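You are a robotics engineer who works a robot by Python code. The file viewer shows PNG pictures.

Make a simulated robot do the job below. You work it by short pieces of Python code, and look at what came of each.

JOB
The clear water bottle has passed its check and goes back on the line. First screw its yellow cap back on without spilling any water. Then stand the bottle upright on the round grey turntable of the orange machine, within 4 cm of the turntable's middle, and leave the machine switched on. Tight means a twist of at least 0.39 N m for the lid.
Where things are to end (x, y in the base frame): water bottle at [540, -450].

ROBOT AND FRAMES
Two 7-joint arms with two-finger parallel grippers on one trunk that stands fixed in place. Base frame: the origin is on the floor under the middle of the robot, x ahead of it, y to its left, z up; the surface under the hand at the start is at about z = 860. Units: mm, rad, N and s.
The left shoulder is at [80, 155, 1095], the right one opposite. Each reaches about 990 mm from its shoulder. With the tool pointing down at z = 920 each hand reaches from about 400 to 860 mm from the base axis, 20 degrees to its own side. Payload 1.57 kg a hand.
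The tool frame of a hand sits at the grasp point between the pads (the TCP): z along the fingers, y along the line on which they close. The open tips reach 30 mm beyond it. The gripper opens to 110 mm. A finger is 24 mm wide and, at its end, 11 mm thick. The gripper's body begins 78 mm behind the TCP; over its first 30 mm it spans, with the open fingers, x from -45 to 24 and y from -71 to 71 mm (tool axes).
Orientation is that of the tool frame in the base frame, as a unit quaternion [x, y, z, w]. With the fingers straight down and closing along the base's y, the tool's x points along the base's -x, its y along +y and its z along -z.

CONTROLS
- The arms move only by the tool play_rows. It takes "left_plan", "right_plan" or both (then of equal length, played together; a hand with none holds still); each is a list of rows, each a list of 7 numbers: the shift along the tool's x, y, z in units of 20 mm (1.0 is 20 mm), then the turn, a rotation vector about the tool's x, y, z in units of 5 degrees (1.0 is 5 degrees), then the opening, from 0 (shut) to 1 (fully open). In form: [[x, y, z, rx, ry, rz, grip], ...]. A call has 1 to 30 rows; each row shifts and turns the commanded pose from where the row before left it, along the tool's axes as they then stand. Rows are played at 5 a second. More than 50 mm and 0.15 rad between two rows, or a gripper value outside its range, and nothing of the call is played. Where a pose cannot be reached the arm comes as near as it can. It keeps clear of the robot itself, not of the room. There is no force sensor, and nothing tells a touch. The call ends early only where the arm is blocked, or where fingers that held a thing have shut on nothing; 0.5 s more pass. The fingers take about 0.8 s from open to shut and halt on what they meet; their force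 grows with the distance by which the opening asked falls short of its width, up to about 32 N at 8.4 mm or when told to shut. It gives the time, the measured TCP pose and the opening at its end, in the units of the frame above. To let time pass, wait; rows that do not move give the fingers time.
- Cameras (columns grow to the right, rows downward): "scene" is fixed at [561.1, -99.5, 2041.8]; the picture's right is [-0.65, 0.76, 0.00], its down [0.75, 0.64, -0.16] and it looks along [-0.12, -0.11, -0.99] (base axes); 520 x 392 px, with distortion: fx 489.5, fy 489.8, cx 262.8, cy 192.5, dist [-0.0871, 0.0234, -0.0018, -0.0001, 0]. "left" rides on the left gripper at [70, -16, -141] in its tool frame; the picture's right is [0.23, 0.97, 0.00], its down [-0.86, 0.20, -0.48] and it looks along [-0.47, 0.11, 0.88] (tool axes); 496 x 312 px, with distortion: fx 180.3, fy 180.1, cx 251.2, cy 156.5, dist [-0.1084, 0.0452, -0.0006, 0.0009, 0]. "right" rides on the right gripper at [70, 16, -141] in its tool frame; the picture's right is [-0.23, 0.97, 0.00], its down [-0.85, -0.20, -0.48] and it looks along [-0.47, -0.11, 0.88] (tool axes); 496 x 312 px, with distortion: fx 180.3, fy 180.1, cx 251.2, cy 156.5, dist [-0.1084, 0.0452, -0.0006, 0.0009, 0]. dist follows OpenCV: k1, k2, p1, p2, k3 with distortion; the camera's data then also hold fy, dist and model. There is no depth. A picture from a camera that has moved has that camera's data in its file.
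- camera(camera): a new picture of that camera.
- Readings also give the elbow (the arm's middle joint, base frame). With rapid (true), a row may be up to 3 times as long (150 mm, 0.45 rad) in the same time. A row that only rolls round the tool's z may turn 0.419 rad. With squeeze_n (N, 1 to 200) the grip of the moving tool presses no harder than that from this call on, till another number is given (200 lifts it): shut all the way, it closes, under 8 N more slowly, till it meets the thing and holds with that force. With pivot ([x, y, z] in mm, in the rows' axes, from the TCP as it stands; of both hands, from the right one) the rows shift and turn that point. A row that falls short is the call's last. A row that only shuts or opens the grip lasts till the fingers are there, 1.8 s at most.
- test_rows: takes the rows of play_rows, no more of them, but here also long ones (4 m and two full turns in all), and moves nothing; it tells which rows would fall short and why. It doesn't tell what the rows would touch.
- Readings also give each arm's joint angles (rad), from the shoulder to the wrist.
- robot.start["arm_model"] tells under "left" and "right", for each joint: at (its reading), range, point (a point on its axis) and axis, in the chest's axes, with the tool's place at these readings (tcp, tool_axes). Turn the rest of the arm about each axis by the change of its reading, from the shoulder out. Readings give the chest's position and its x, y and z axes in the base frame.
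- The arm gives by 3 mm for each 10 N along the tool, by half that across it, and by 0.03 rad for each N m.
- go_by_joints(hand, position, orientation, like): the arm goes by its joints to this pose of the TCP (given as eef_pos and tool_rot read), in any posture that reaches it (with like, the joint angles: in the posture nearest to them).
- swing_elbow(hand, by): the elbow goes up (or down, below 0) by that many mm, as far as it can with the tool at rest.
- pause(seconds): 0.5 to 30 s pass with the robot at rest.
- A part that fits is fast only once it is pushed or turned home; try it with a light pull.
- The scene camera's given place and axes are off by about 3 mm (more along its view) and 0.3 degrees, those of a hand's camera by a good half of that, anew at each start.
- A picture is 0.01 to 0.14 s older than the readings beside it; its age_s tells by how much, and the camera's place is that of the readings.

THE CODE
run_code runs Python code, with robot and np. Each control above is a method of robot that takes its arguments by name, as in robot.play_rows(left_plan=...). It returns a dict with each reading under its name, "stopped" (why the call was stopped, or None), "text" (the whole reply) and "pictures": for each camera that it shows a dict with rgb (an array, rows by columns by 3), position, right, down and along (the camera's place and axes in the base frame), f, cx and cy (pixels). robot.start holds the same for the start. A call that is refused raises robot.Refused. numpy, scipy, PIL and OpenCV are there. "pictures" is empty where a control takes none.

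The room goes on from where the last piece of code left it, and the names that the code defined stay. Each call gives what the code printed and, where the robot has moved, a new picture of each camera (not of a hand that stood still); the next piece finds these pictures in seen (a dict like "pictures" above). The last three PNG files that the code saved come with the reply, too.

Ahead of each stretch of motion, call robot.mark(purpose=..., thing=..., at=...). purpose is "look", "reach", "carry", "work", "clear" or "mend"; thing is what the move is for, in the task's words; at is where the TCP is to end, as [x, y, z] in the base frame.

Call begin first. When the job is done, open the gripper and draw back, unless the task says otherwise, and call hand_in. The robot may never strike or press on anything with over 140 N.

Request:
begin()

```text
The code runs in /workdir/runs/start0.
time: 0.0
left_eef_pos: [556.3, 137.0, 1290.2]
left_tool_rot: [-0.001, 1.0, 0.0, 0.0]
left_finger_gap: 110.1
left_joint angles: [-0.192, 0.253, -0.012, 1.253, -0.155, 1.662, 0.168]
left_elbow: [213.3, 189.0, 1464.2]
right_eef_pos: [434.7, -272.9, 1334.6]
right_tool_rot: [0.0, 1.0, 0.0, -0.001]
right_finger_gap: 110.2
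right_joint angles: [0.101, -0.052, -0.007, 1.438, -0.161, 1.735, -0.138]
right_elbow: [98.5, -219.2, 1483.7]
chest position: [81.7, -1.3, 1095.2]
chest axes: [[1.0, -0.0002, -0.0026], [0.0002, 1.0, 0.0003], [0.0026, -0.0003, 1.0]]
at 0 s; pictures: scene, right, left
```

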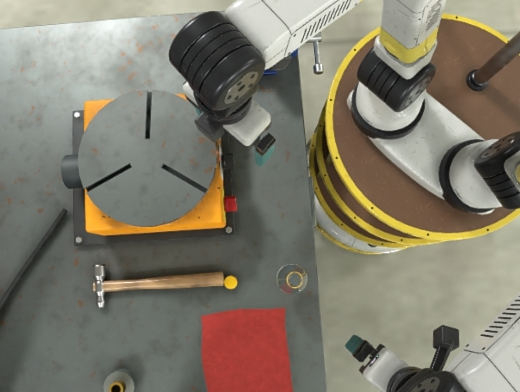

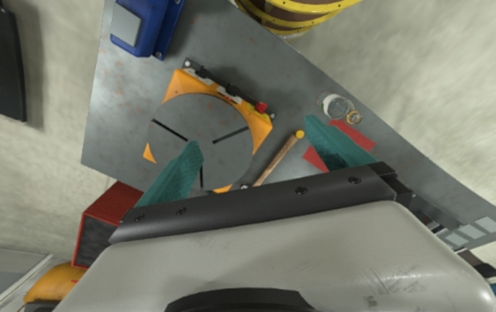

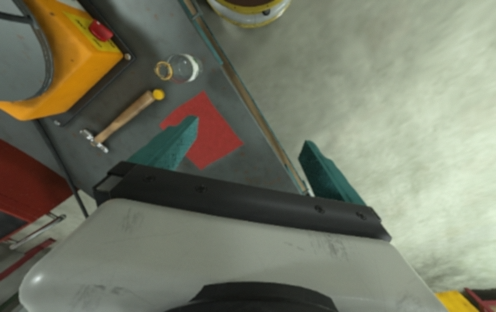

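```python
from PIL import Image
import cv2
S=robot.start
print(S.keys())
for k,v in S['pictures'].items():
    print(k,{a:(b if a!='rgb' else b.shape) for a,b in v.items()})
print(S['arm_model'])
def up(img,name,box=None,s=3):
    im=Image.fromarray(img)
    if box: im=im.crop(box)
    im=im.resize((int(im.width*s),int(im.height*s)),Image.BICUBIC); im.save(name)
up(S['pictures']['scene']['rgb'],'a.png',s=3)
up(S['pictures']['right']['rgb'],'b.png',s=3)
up(S['pictures']['left']['rgb'],'c.png',s=3)
```

```text
dict_keys(['stopped', 'text', 'time', 'left_eef_pos', 'left_tool_rot', 'left_finger_gap', 'left_joint angles', 'left_elbow', 'right_eef_pos', 'right_tool_rot', 'right_finger_gap', 'right_joint angles', 'right_elbow', 'chest position', 'chest axes', 'pictures', 'arm_model'])
scene {'position': array([ 561.1,  -99.5, 2041.8]), 'right': array([-0.6527,  0.7576,  0.    ]), 'down': array([ 0.7477,  0.6442, -0.1611]), 'along': array([-0.1221, -0.1052, -0.9869]), 'f': 489.5, 'cx': 262.8, 'cy': 192.5, 'fy': 489.8, 'dist': array([-0.0871,  0.0234, -0.0018, -0.0001,  0.    ]), 'model': 'radial', 'age_s': 0.035, 'rgb': (392, 520, 3)}
right {'position': array([ 363.5, -255.9, 1474.1]), 'right': array([2.276e-01, 9.738e-01, 9.000e-04]), 'down': array([ 0.8554, -0.2004,  0.4776]), 'along': array([ 0.4652, -0.108 , -0.8786]), 'f': 180.3, 'cx': 251.2, 'cy': 156.5, 'fy': 180.1, 'dist': array([-0.1084,  0.0452, -0.0006,  0.0009,  0.    ]), 'model': 'radial', 'age_s': 0.039, 'rgb': (312, 496, 3)}
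left {'position': array([ 487.2,  121. , 1431. ]), 'right': array([-2.281e-01,  9.736e-01, -3.000e-04]), 'down': array([0.8549, 0.2005, 0.4785]), 'along': array([ 0.466 ,  0.1088, -0.878 ]), 'f': 180.3, 'cx': 251.2, 'cy': 156.5, 'fy': 180.1, 'dist': array([-0.1084,  0.0452, -0.0006,  0.0009,  0.    ]), 'model': 'radial', 'age_s': 0.023, 'rgb': (312, 496, 3)}
{'left': {'at': [-0.19216, 0.25307, -0.01292, 1.25297, -0.15516, 1.66173, 0.16738], 'range': [[-2.25147, 2.25147], [-1.46608, 2.05949], [-2.56563, 2.56563], [0.03491, 2.56563], [-2.86234, 2.86234], [-2.00713, 2.00713], [-3.00197, 3.00197]], 'point': [[-2.4, 131.3, -147.8], [-2.8, 155.3, 0.3], [25.8, 167.9, 113.7], [129.3, 189.3, 370.0], [236.0, 177.2, 418.5], [468.1, 138.0, 440.9], [468.4, 138.0, 370.9]], 'axis': [[-0.0025, 0.1596, 0.9872], [0.1915, 0.969, -0.1561], [-0.2432, -0.1073, -0.964], [0.1792, 0.9718, -0.1534], [-0.9815, 0.166, -0.095], [0.1667, 0.986, 0.0005], [-0.0043, 0.0002, 1.0]], 'slides': [False, False, False, False, False, False, False], 'tcp': [469.1, 137.9, 197.9], 'tool_axes': [[-1.0, 0.0001, -0.0043], [0.0001, 1.0, -0.0002], [0.0043, -0.0002, -1.0]]}, 'right': {'at': [0.10175, -0.05166, -0.00768, 1.4378, -0.16144, 1.73433, -0.13736], 'range': [[-2.25147, 2.25147], [-1.46608, 2.05949], [-2.56563, 2.56563], [0.03491, 2.56563], [-2.86234, 2.86234], [-2.00713, 2.00713], [-3.00197, 3.00197]], 'point': [[-2.4, -130.9, -147.7], [-2.8, -154.7, 0.4], [-9.2, -172.8, 116.5], [14.3, -219.4, 388.7], [115.8, -239.8, 444.8], [346.8, -271.7, 484.2], [347.1, -271.7, 414.2]], 'axis': [[0.0025, 0.159, -0.9873], [0.1011, 0.9822, 0.1585], [-0.054, -0.1537, 0.9866], [0.1087, 0.9813, 0.1588], [0.9767, -0.1352, 0.1668], [0.137, 0.9906, 0.0003], [0.0041, -0.0003, -1.0]], 'slides': [False, False, False, False, False, False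, False], 'tcp': [347.8, -271.8, 241.2], 'tool_axes': [[-1.0, 0.0001, -0.0041], [0.0001, 1.0, -0.0003], [0.0041, -0.0003, -1.0]]}}
at 0 s; pictures: a.png, b.png, c.png
```

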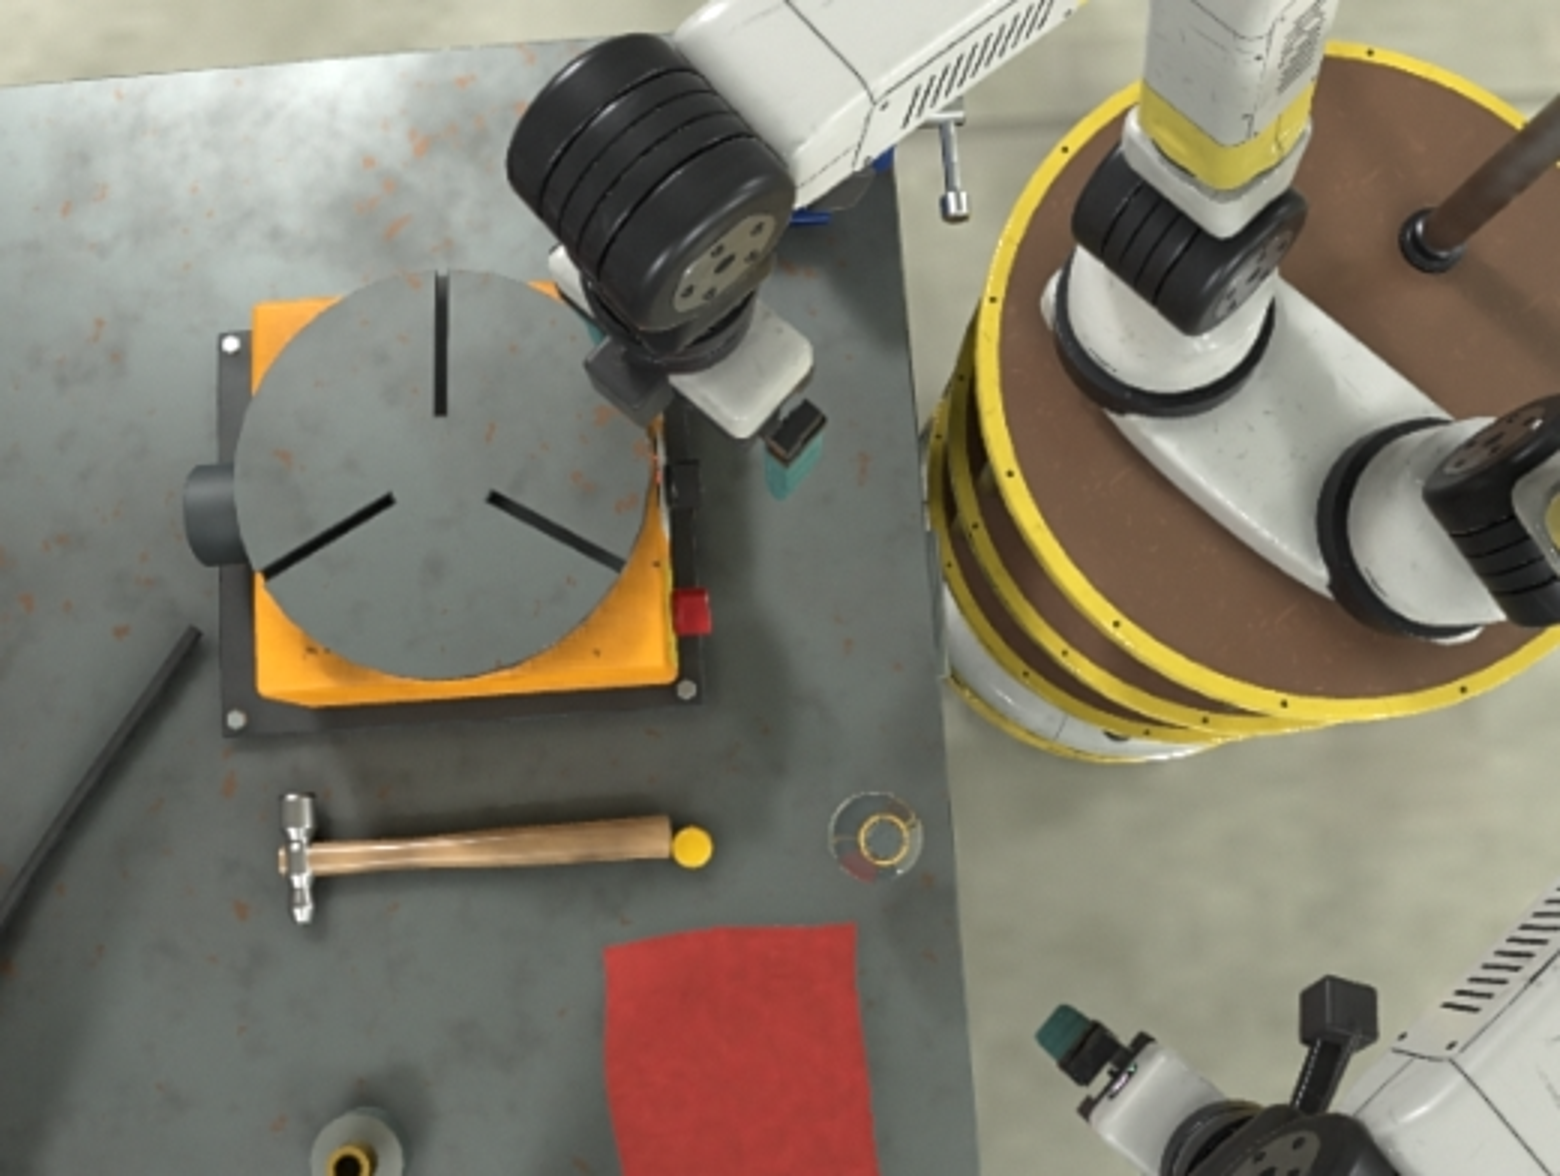

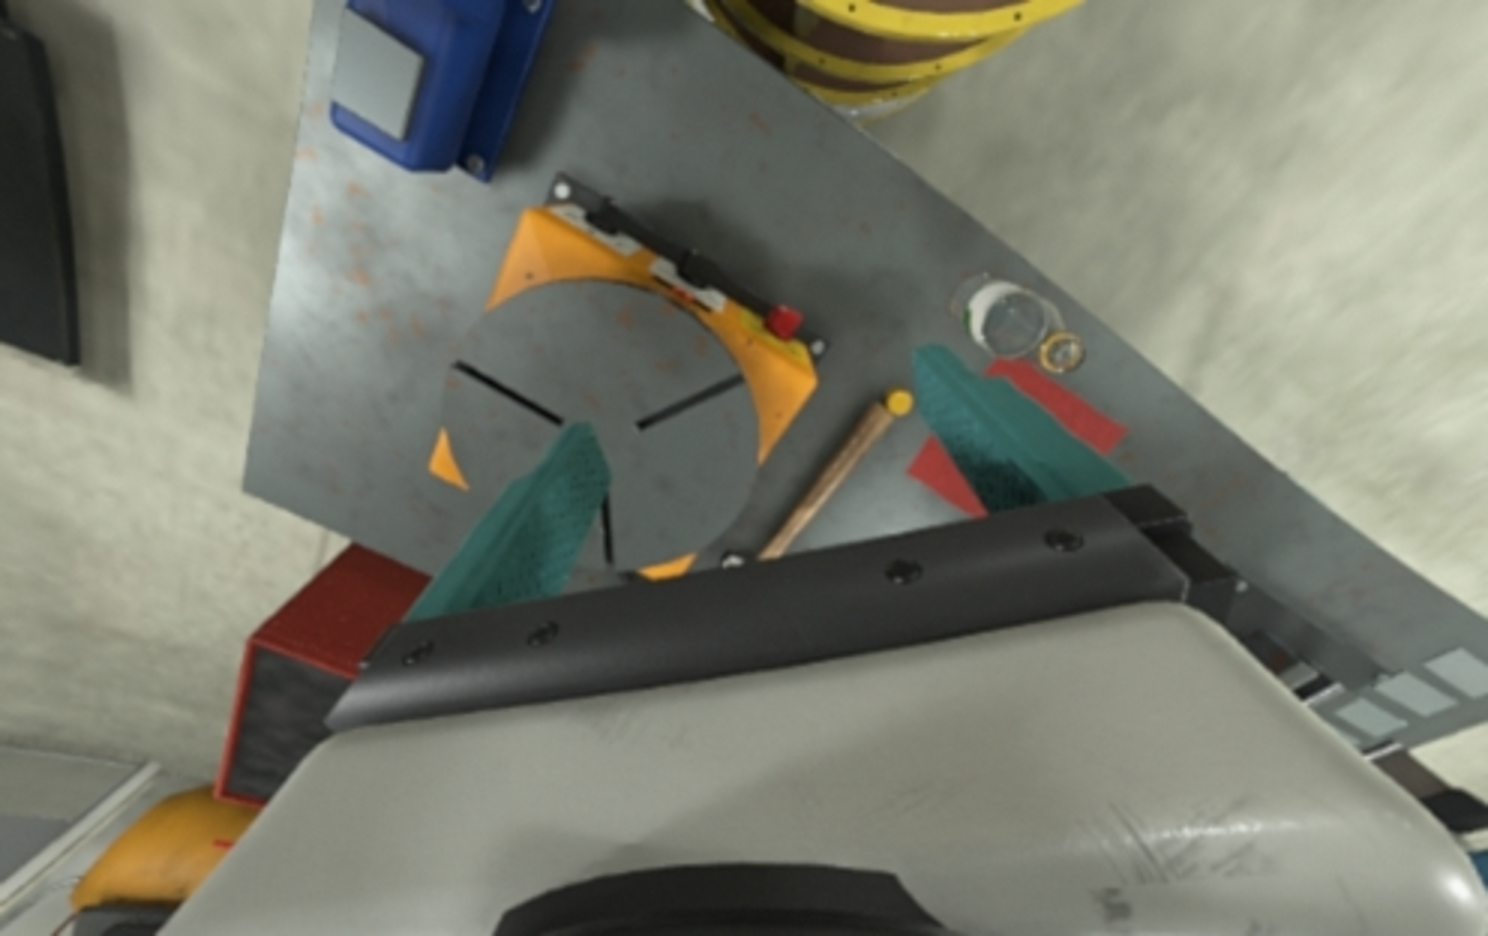

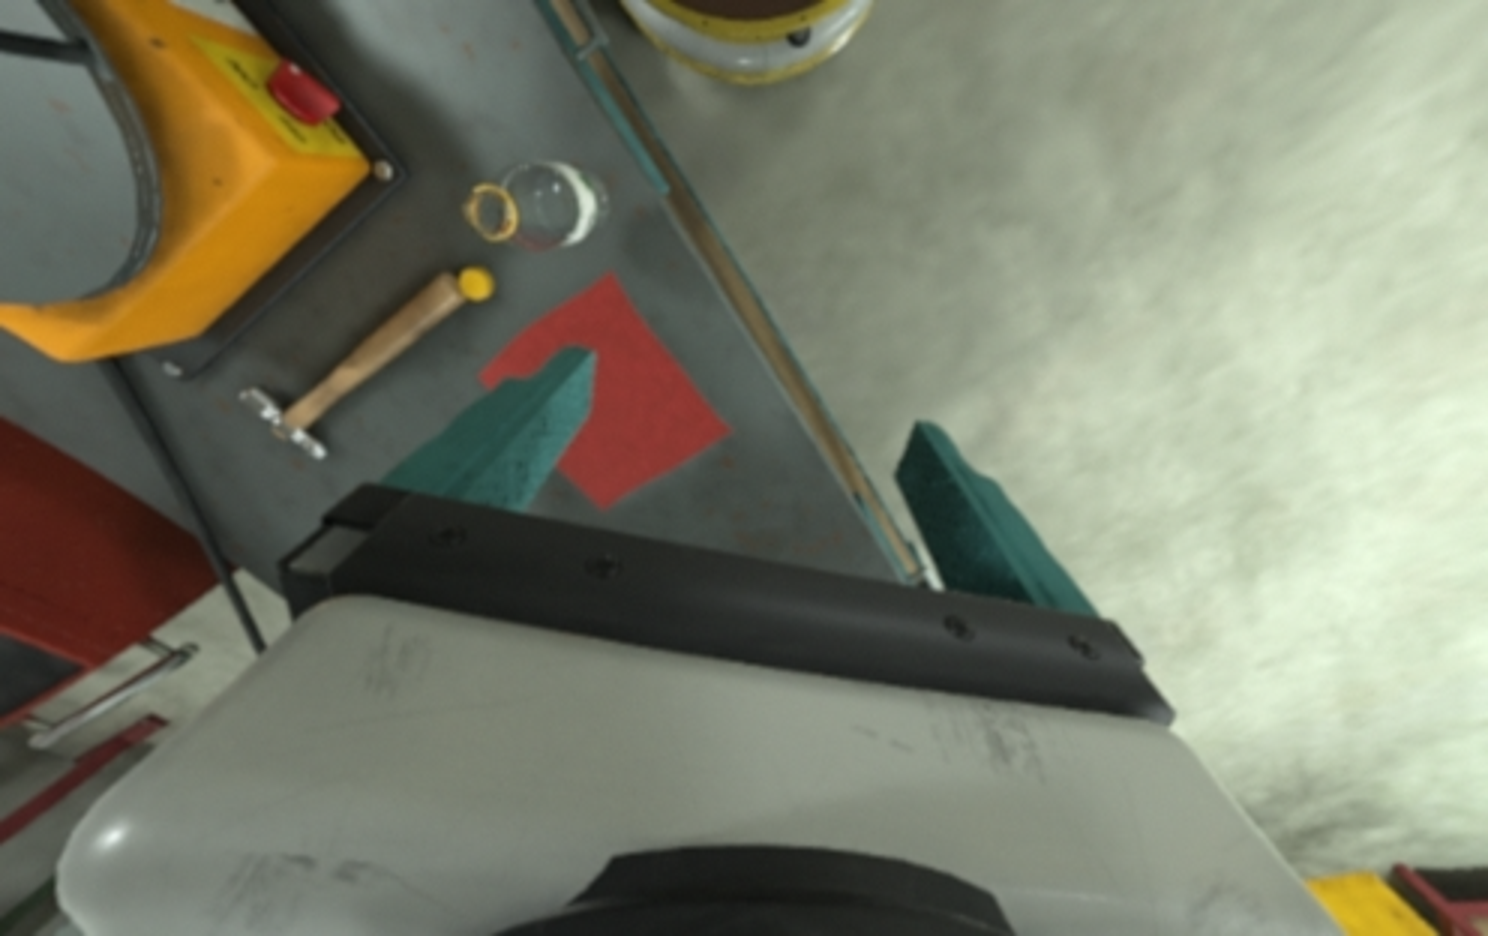

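```python
from scipy.spatial.transform import Rotation as Rot
def Kof(p): return np.array([[p['f'],0,p['cx']],[0,p['fy'],p['cy']],[0,0,1]])
def Rof(p): return np.array([p['right'],p['down'],p['along']]).T
def ray(p,uv):
    n=cv2.undistortPointsIter(np.array([[uv]],float),Kof(p),np.array(p['dist'],float),None,None,(3,100,1e-9))[0,0]
    d=Rof(p)@np.array([n[0],n[1],1]); return np.array(p['position'],float),d/np.linalg.norm(d)
def onz(p,uv,z):
    o,d=ray(p,uv); return o+d*(z-o[2])/d[2]
def proj(p,X):
    X=np.atleast_2d(np.array(X,float))
    c=(X-p['position'])@Rof(p)
    return cv2.projectPoints(c,np.zeros(3),np.zeros(3),Kof(p),np.array(p['dist'],float))[0][:,0]
def tri(*obs):
    A=np.zeros((3,3));b=np.zeros(3);rs=[ray(p,uv) for p,uv in obs]
    for o,d in rs:
        M=np.eye(3)-np.outer(d,d);A+=M;b+=M@o
    X=np.linalg.solve(A,b)
    return X,[round(float(np.linalg.norm(np.cross(X-o,d))),1) for o,d in rs]
P0=S['pictures']
def crop(p,box,s,name=None,pts=None):
    im=Image.fromarray(p['rgb']).crop(box); im=im.resize((im.width*s,im.height*s),Image.BICUBIC)
    a=np.array(im)
    if pts is not None:
        for q in pts:
            cv2.circle(a,(int(round((q[0]-box[0]+.5)*s-.5)),int(round((q[1]-box[1]+.5)*s-.5))),1,(255,0,255),-1)
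    if name: Image.fromarray(a).save(name)
    return a
crop(P0['scene'],(210,245,320,315),12,'a.png')
crop(P0['right'],(280,80,380,150),12,'b.png')
crop(P0['left'],(135,40,225,115),12,'c.png')
r=robot.camera(camera='scene'); print(r['text']); 
print(np.abs(r['pictures']['scene']['rgb'].astype(int)-P0['scene']['rgb']).mean())
```

```text
taken
2.0512934981684983
at 2 s; pictures: a.png, b.png, c.png
```

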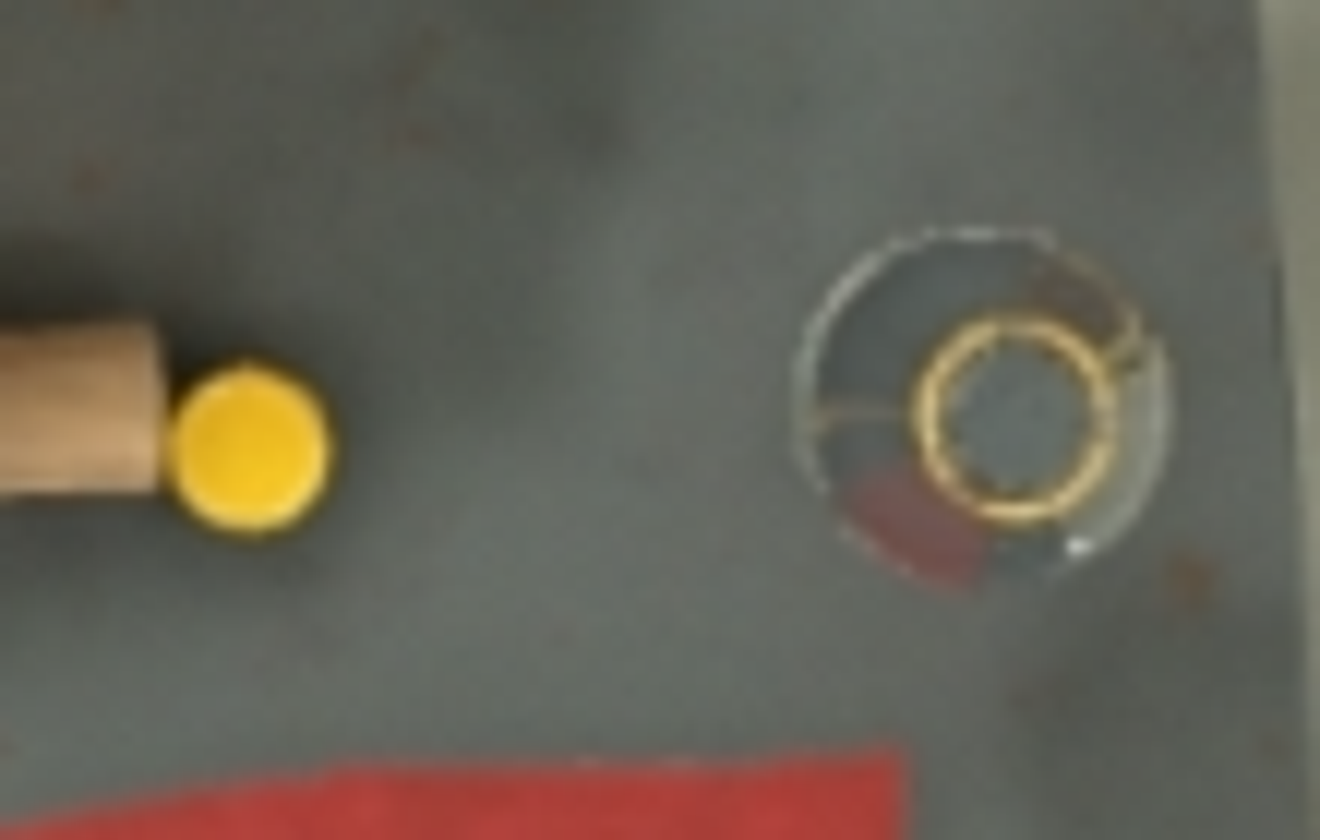

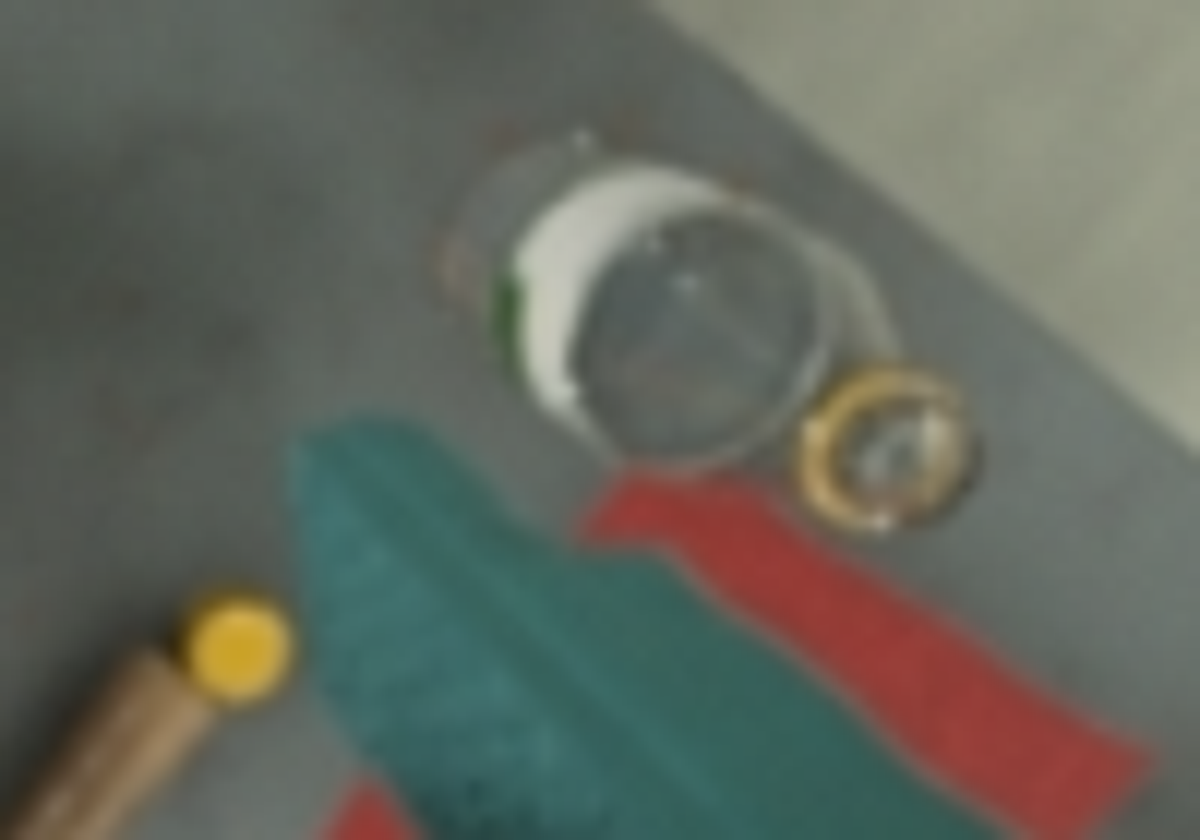

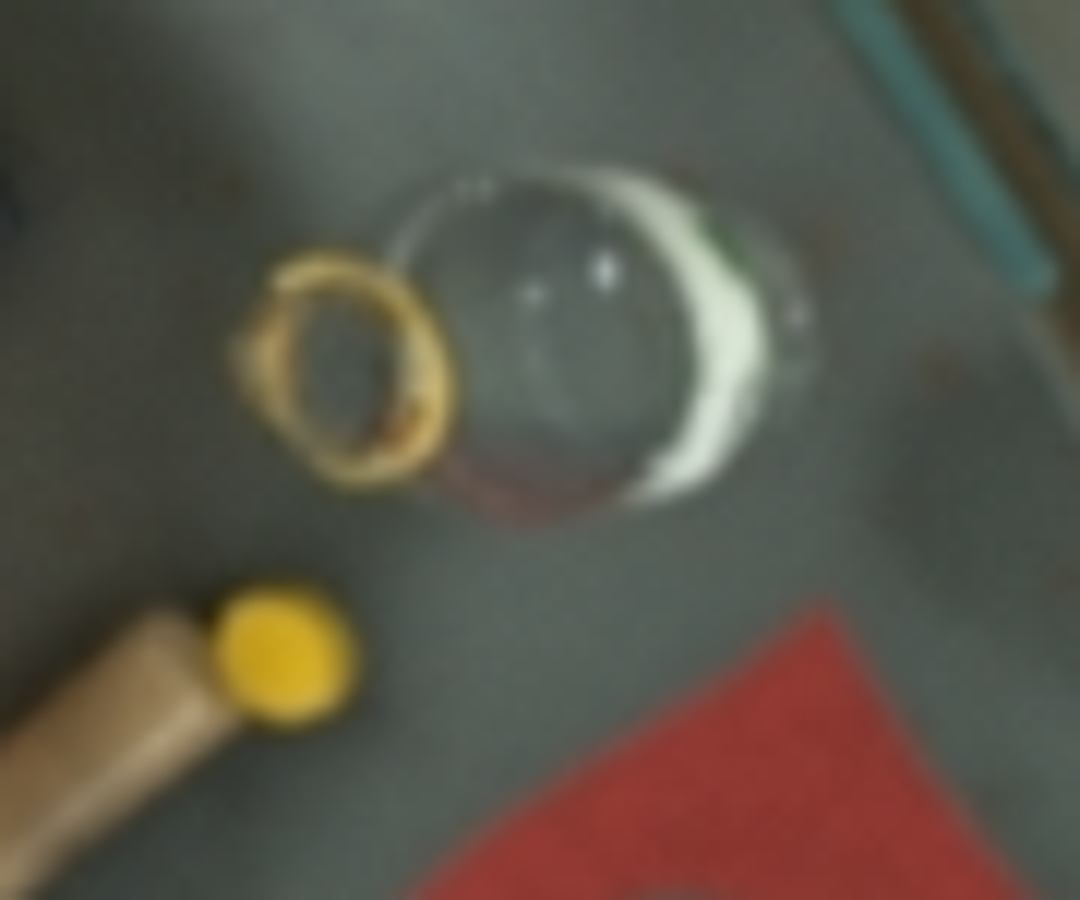

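```python
def px(box,s,x,y): return (box[0]+(x+.5)/s-.5, box[1]+(y+.5)/s-.5)
bs,br,bl=(210,245),(280,80),(135,40)
sc,ri,le=P0['scene'],P0['right'],P0['left']
print('cap',tri((sc,px(bs,12,250,450)),(ri,px(br,12,238,650)),(le,px(bl,12,283,657))))
print('ring',tri((sc,px(bs,12,1015,418)),(ri,px(br,12,880,448)),(le,px(bl,12,352,370))))
print('cloth corner',tri((sc,px(bs,12,905,745)),(le,px(bl,12,825,595))))
f3=lambda x,y:px((0,0),3,x,y)
print('bolt',tri((sc,f3(686,690)),(ri,f3(817,347)),(le,f3(383,170))))
print('bolt2',tri((sc,f3(236,719)),(le,f3(172,369))))
print('estop',tri((sc,f3(692,611)),(ri,f3(783,322)),(le,f3(303,92))))
print('slot ends',tri((sc,f3(441,415)),(ri,f3(560,424))),tri((sc,f3(490,496)),(ri,f3(640,427))),tri((sc,f3(441,273)),(ri,f3(457,365))))
print('hammer head',tri((sc,f3(298,857)),(le,f3(283,425))))
print('handle end',tri((sc,px(bs,12,160,410)),(ri,px(br,12,185,680)),(le,px(bl,12,210,660))))
for z in (860,875,880):
  print(z,[onz(sc,px(bs,12,*q),z).round(1) for q in [(168,450),(333,450),(250,365),(250,535),(157,325),(163,492)]])
print('edge',[onz(sc,f3(*q),860).round(0) for q in [(895,200),(930,550),(975,1170)]])
r=robot.camera(camera='scene'); print(r.keys()); 
up(r['pictures']['scene']['rgb'],'a.png',s=3)
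crop(ri,(160,50,290,140),10,'b.png')
```

```text
cap (array([ 632.78945014, -140.37467094,  870.05045153]), [4.7, 0.8, 5.3])
ring (array([ 534.68521861,  -42.10973101, 1057.1769461 ]), [3.6, 0.7, 4.3])
cloth corner (array([591.4618459 ,  -5.21863315, 863.39318864]), [3.9, 3.9])
bolt (array([ 542.86151219, -225.69683035,  876.01583425]), [4.6, 1.2, 5.2])
bolt2 (array([ 799.189104  , -482.46663375,  876.52605785]), [6.5, 6.5])
estop (array([ 495.23546994, -257.462853  ,  919.72964131]), [5.0, 1.0, 4.7])
slot ends (array([ 509.60967778, -469.73919773, 1035.89257496]), [1.3, 1.3]) (array([ 529.75950745, -401.81886703, 1035.47572144]), [2.7, 2.7]) (array([ 434.38911153, -539.24563353, 1037.25246258]), [4.4, 4.4])
hammer head (array([ 842.77393707, -368.66918842,  880.42288259]), [5.0, 5.0])
handle end (array([ 637.63386667, -158.27373789,  872.59430097]), [4.3, 1.1, 4.5])
860 [array([ 639.9, -155.2,  860. ]), array([ 618.4, -130.4,  860. ]), array([ 616.6, -153.9,  860. ]), array([ 641.8, -131.9,  860. ]), array([ 622.8, -173.1,  860. ]), array([ 646.7, -150.5,  860. ])]
875 [array([ 638.9, -154.5,  875. ]), array([ 617.7, -130. ,  875. ]), array([ 615.9, -153.2,  875. ]), array([ 640.7, -131.5,  875. ]), array([ 622. , -172.2,  875. ]), array([ 645.7, -149.8,  875. ])]
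880 [array([ 638.6, -154.3,  880. ]), array([ 617.4, -129.9,  880. ]), array([ 615.7, -153. ,  880. ]), array([ 640.4, -131.3,  880. ]), array([ 621.8, -171.9,  880. ]), array([ 645.3, -149.6,  880. ])]
edge [array([ 107., -371.,  860.]), array([ 322., -154.,  860.]), array([674., 188., 860.])]
dict_keys(['stopped', 'text', 'taken', 'pictures'])
at 4 s; pictures: a.png, b.png
```

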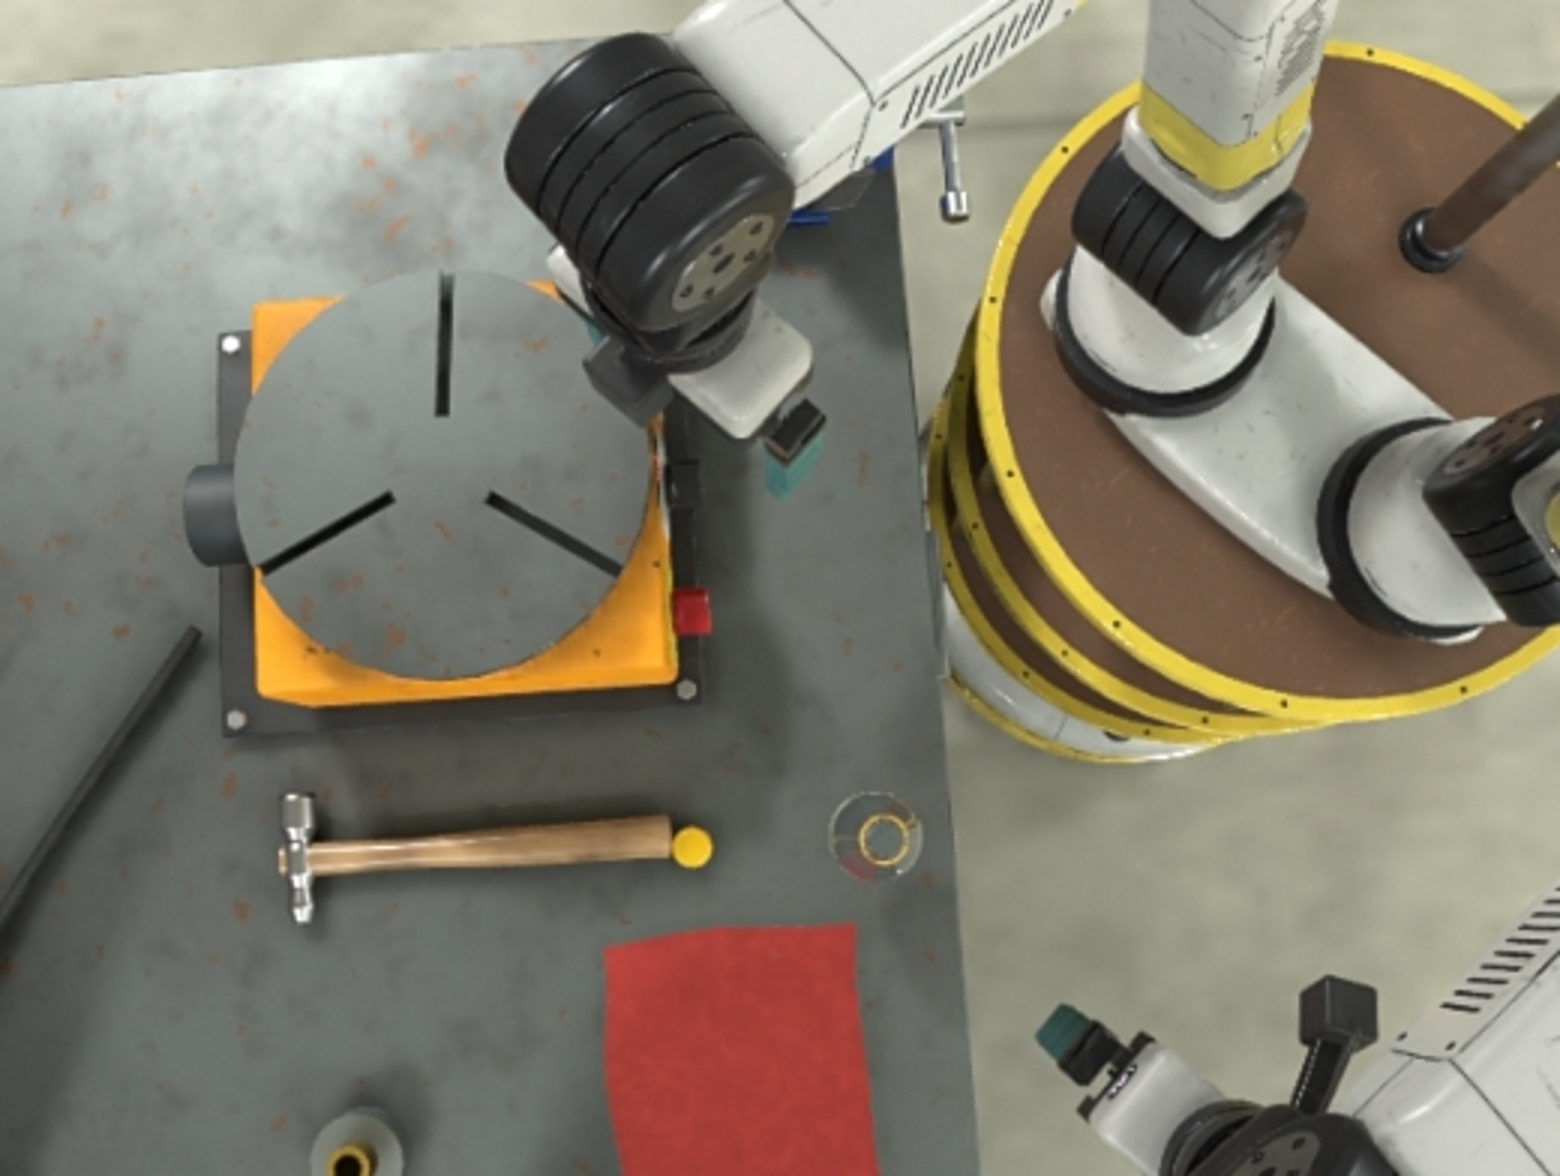

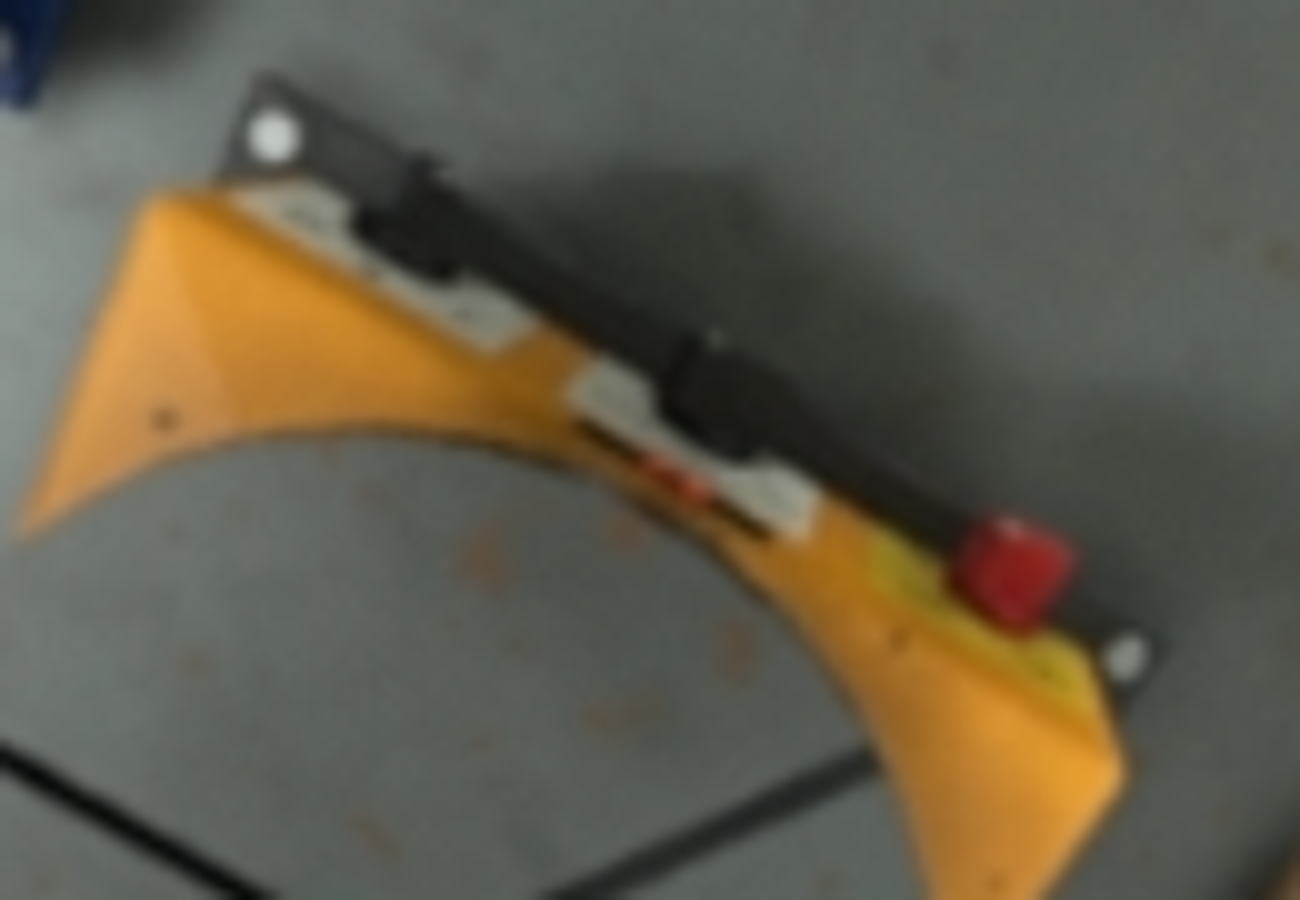

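```python
import time
def slot_angle(p,c=(540,-450),z=1036):
    a=np.radians(np.arange(0,360,.5)); g=p['rgb'].astype(np.float32).mean(2); acc=np.zeros(len(a))
    for rr in range(60,125,8):
        uv=proj(p,np.c_[c[0]+rr*np.cos(a),c[1]+rr*np.sin(a),np.full(len(a),z)]).astype(np.float32)
        acc+=cv2.remap(g,uv[:,0][None],uv[:,1][None],cv2.INTER_LINEAR)[0]
    w=np.clip(np.median(acc)*.8-acc,0,None)
    return np.degrees(np.angle((w*np.exp(3j*a)).sum())/3)
print(slot_angle(sc))
shots=[]
for i in range(8):
    r=robot.camera(camera='scene'); p=r['pictures']['scene']; shots.append(p); print(r['taken'],r['text'],p['age_s'],round(slot_angle(p),1))
def avgshot(cam,n=6):
    ps=[robot.camera(camera=cam)['pictures'][cam] for i in range(n)]
    q=dict(ps[-1]); q['rgb']=np.mean([p['rgb'] for p in ps],0).round().astype(np.uint8); q['fl']=np.mean([p['rgb'] for p in ps],0)
    for k in ('position','right','down','along'): q[k]=np.mean([p[k] for p in ps],0)
    return q
le1=avgshot('left'); ri1=avgshot('right')
for k in ('position','right','down','along'): print(k,le[k],le1[k],ri[k],ri1[k])
crop(le1,(135,40,225,115),12,'c.png');crop(ri1,(280,80,380,150),12,'b.png')
print(onz(sc,f3(441,468),1036))
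```

```text
-16.867853955545815
 taken 0.019 41.0
 taken 0.038 35.2
 taken 0.014 28.4
 taken 0.023 22.4
 taken 0.032 16.4
 taken 0.031 10.5
 taken 0.023 2.6
 taken 0.022 -3.3
position [ 487.2  121.  1431. ] [ 487.3         120.86666667 1431.5       ] [ 363.5 -255.9 1474.1] [ 363.7 -256.1 1474.6]
right [-2.281e-01  9.736e-01 -3.000e-04] [-2.283e-01  9.736e-01  2.000e-04] [2.276e-01 9.738e-01 9.000e-04] [2.27316667e-01 9.73800000e-01 9.00000000e-04]
down [0.8549 0.2005 0.4785] [0.8553     0.20053333 0.4777    ] [ 0.8554 -0.2004  0.4776] [ 0.856      -0.20038333  0.4766    ]
along [ 0.466   0.1088 -0.878 ] [ 0.4651  0.1092 -0.8785] [ 0.4652 -0.108  -0.8786] [ 0.46433333 -0.1076     -0.8791    ]
[ 537.47505206 -444.6185345  1036.        ]
at 10 s; pictures: c.png, b.png
```

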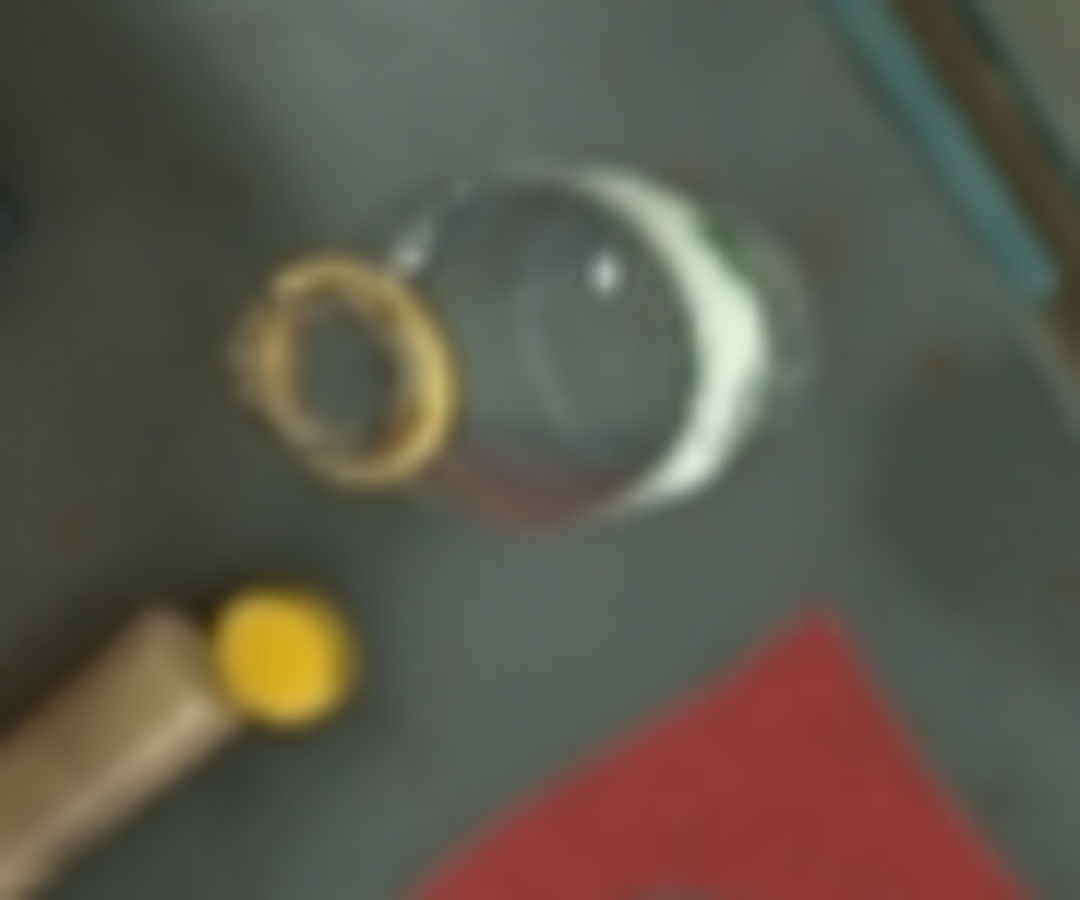

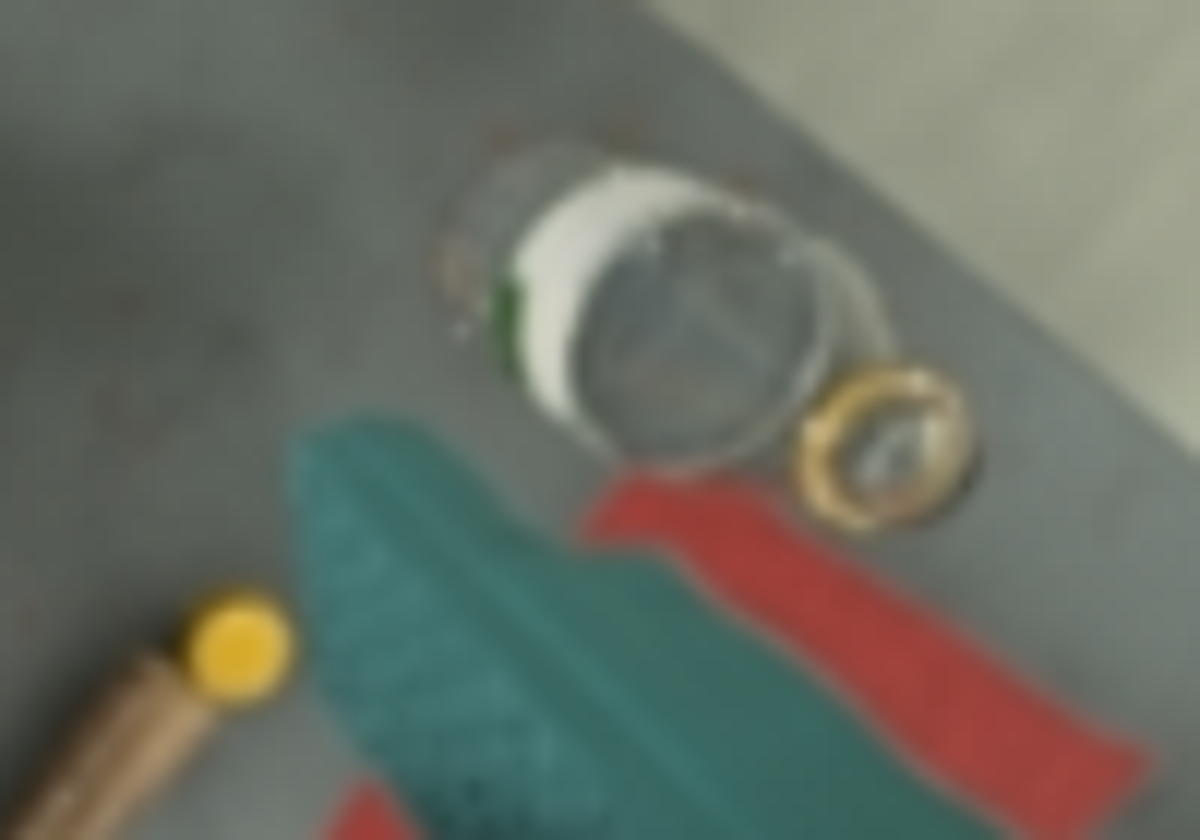

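```python
print('label top',tri((ri,px(br,12,697,338)),(le,px(bl,12,545,345))))
print('ring hands only',tri((ri,px(br,12,880,448)),(le,px(bl,12,352,370))))
print('cap hands only',tri((ri,px(br,12,238,650)),(le,px(bl,12,283,657))))
def circ(c,r,n=60):
    a=np.linspace(0,2*np.pi,n,endpoint=False); return np.c_[c[0]+r*np.cos(a),c[1]+r*np.sin(a),np.full(n,c[2])]
pts=np.vstack([circ((536,-42,z),r) for z,r in [(860,33),(920,33),(965,33),(1057,17)]])
crop(le,(135,40,225,115),12,'c.png',proj(le,pts));crop(ri,(280,80,380,150),12,'b.png',proj(ri,pts));crop(sc,(210,245,320,315),12,'a.png',proj(sc,pts))

RD=np.diag([-1.,1,-1])
def Rdown(yaw): return Rot.from_euler('z',yaw,degrees=True).as_matrix()@RD
def Rside(az,pitch=0):
    a,p=np.radians([az,pitch]); z=np.array([np.cos(a)*np.cos(p),np.sin(a)*np.cos(p),-np.sin(p)])
    x=np.array([np.cos(a)*np.sin(p),np.sin(a)*np.sin(p),np.cos(p)]); return np.c_[x,np.cross(z,x),z]
def pose(r,h): return np.array(r[h+'_eef_pos'],float),Rot.from_quat(r[h+'_tool_rot']).as_matrix()
def to_rows(p,R,way):
    rows=[]
    for q,Q,g in way:
        rows.append([*(R.T@(q-p)/20),*(Rot.from_matrix(R.T@Q).as_rotvec(degrees=True)/5),float(g)]); p,R=q,Q
    return [[float(v) for v in r] for r in rows]
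def ease(n,a=.25):
    t=np.arange(1,n+1)/n; v=1/(1-a)
    return np.where(t<a,v*t*t/(2*a),np.where(t>1-a,1-v*(1-t)**2/(2*a),v*(t-a/2)))
def line(p,R,q,Q,n,g0,g1=None,ctrl=None,a=.25):
    g1=g0 if g1 is None else g1; q=np.array(q,float); w=Rot.from_matrix(R.T@Q).as_rotvec(); out=[]
    for s in ease(n,a):
        P=[p]+[np.array(c,float) for c in (ctrl or [])]+[q]
        while len(P)>1: P=[(1-s)*u+s*v for u,v in zip(P,P[1:])]
        out.append((P[0],R@Rot.from_rotvec(w*s).as_matrix(),g0+(g1-g0)*s))
    return out
def lim(rows):
    a=np.array(rows); return (np.linalg.norm(a[:,:3],axis=1).max()*20).round(1),np.radians(np.linalg.norm(a[:,3:6],axis=1).max()*5).round(3)
last=S
pl,Rl=pose(S,'left'); pr,Rr=pose(S,'right')
B=np.array([536,-42,975.]); RL=Rside(-65)
wl=line(pl,Rl,B-RL[:,2]*95,RL,24,1,ctrl=[(520,130,1050)])
wr=line(pr,Rr,(633,-141,960),Rdown(133),24,1,.55,ctrl=[(640,-160,1300)])
rl,rr=to_rows(pl,Rl,wl),to_rows(pr,Rr,wr); print(lim(rl),lim(rr))
t=robot.test_rows(left_plan=rl,right_plan=rr); print(t)
```

```text
label top (array([536.38263773, -41.28280554, 966.15488369]), [2.6, 2.6])
ring hands only (array([ 537.05265762,  -41.38914982, 1055.0648065 ]), [2.2, 2.2])
cap hands only (array([ 636.52427967, -139.75567019,  865.59649056]), [2.5, 2.5])
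(np.float64(23.6), np.float64(0.131)) (np.float64(31.7), np.float64(0.129))
{'stopped': None, 'text': 'every row is in reach', 'every row is in reach': '', 'pictures': {}}
at 12 s; pictures: scene, c.png, b.png, a.png
```

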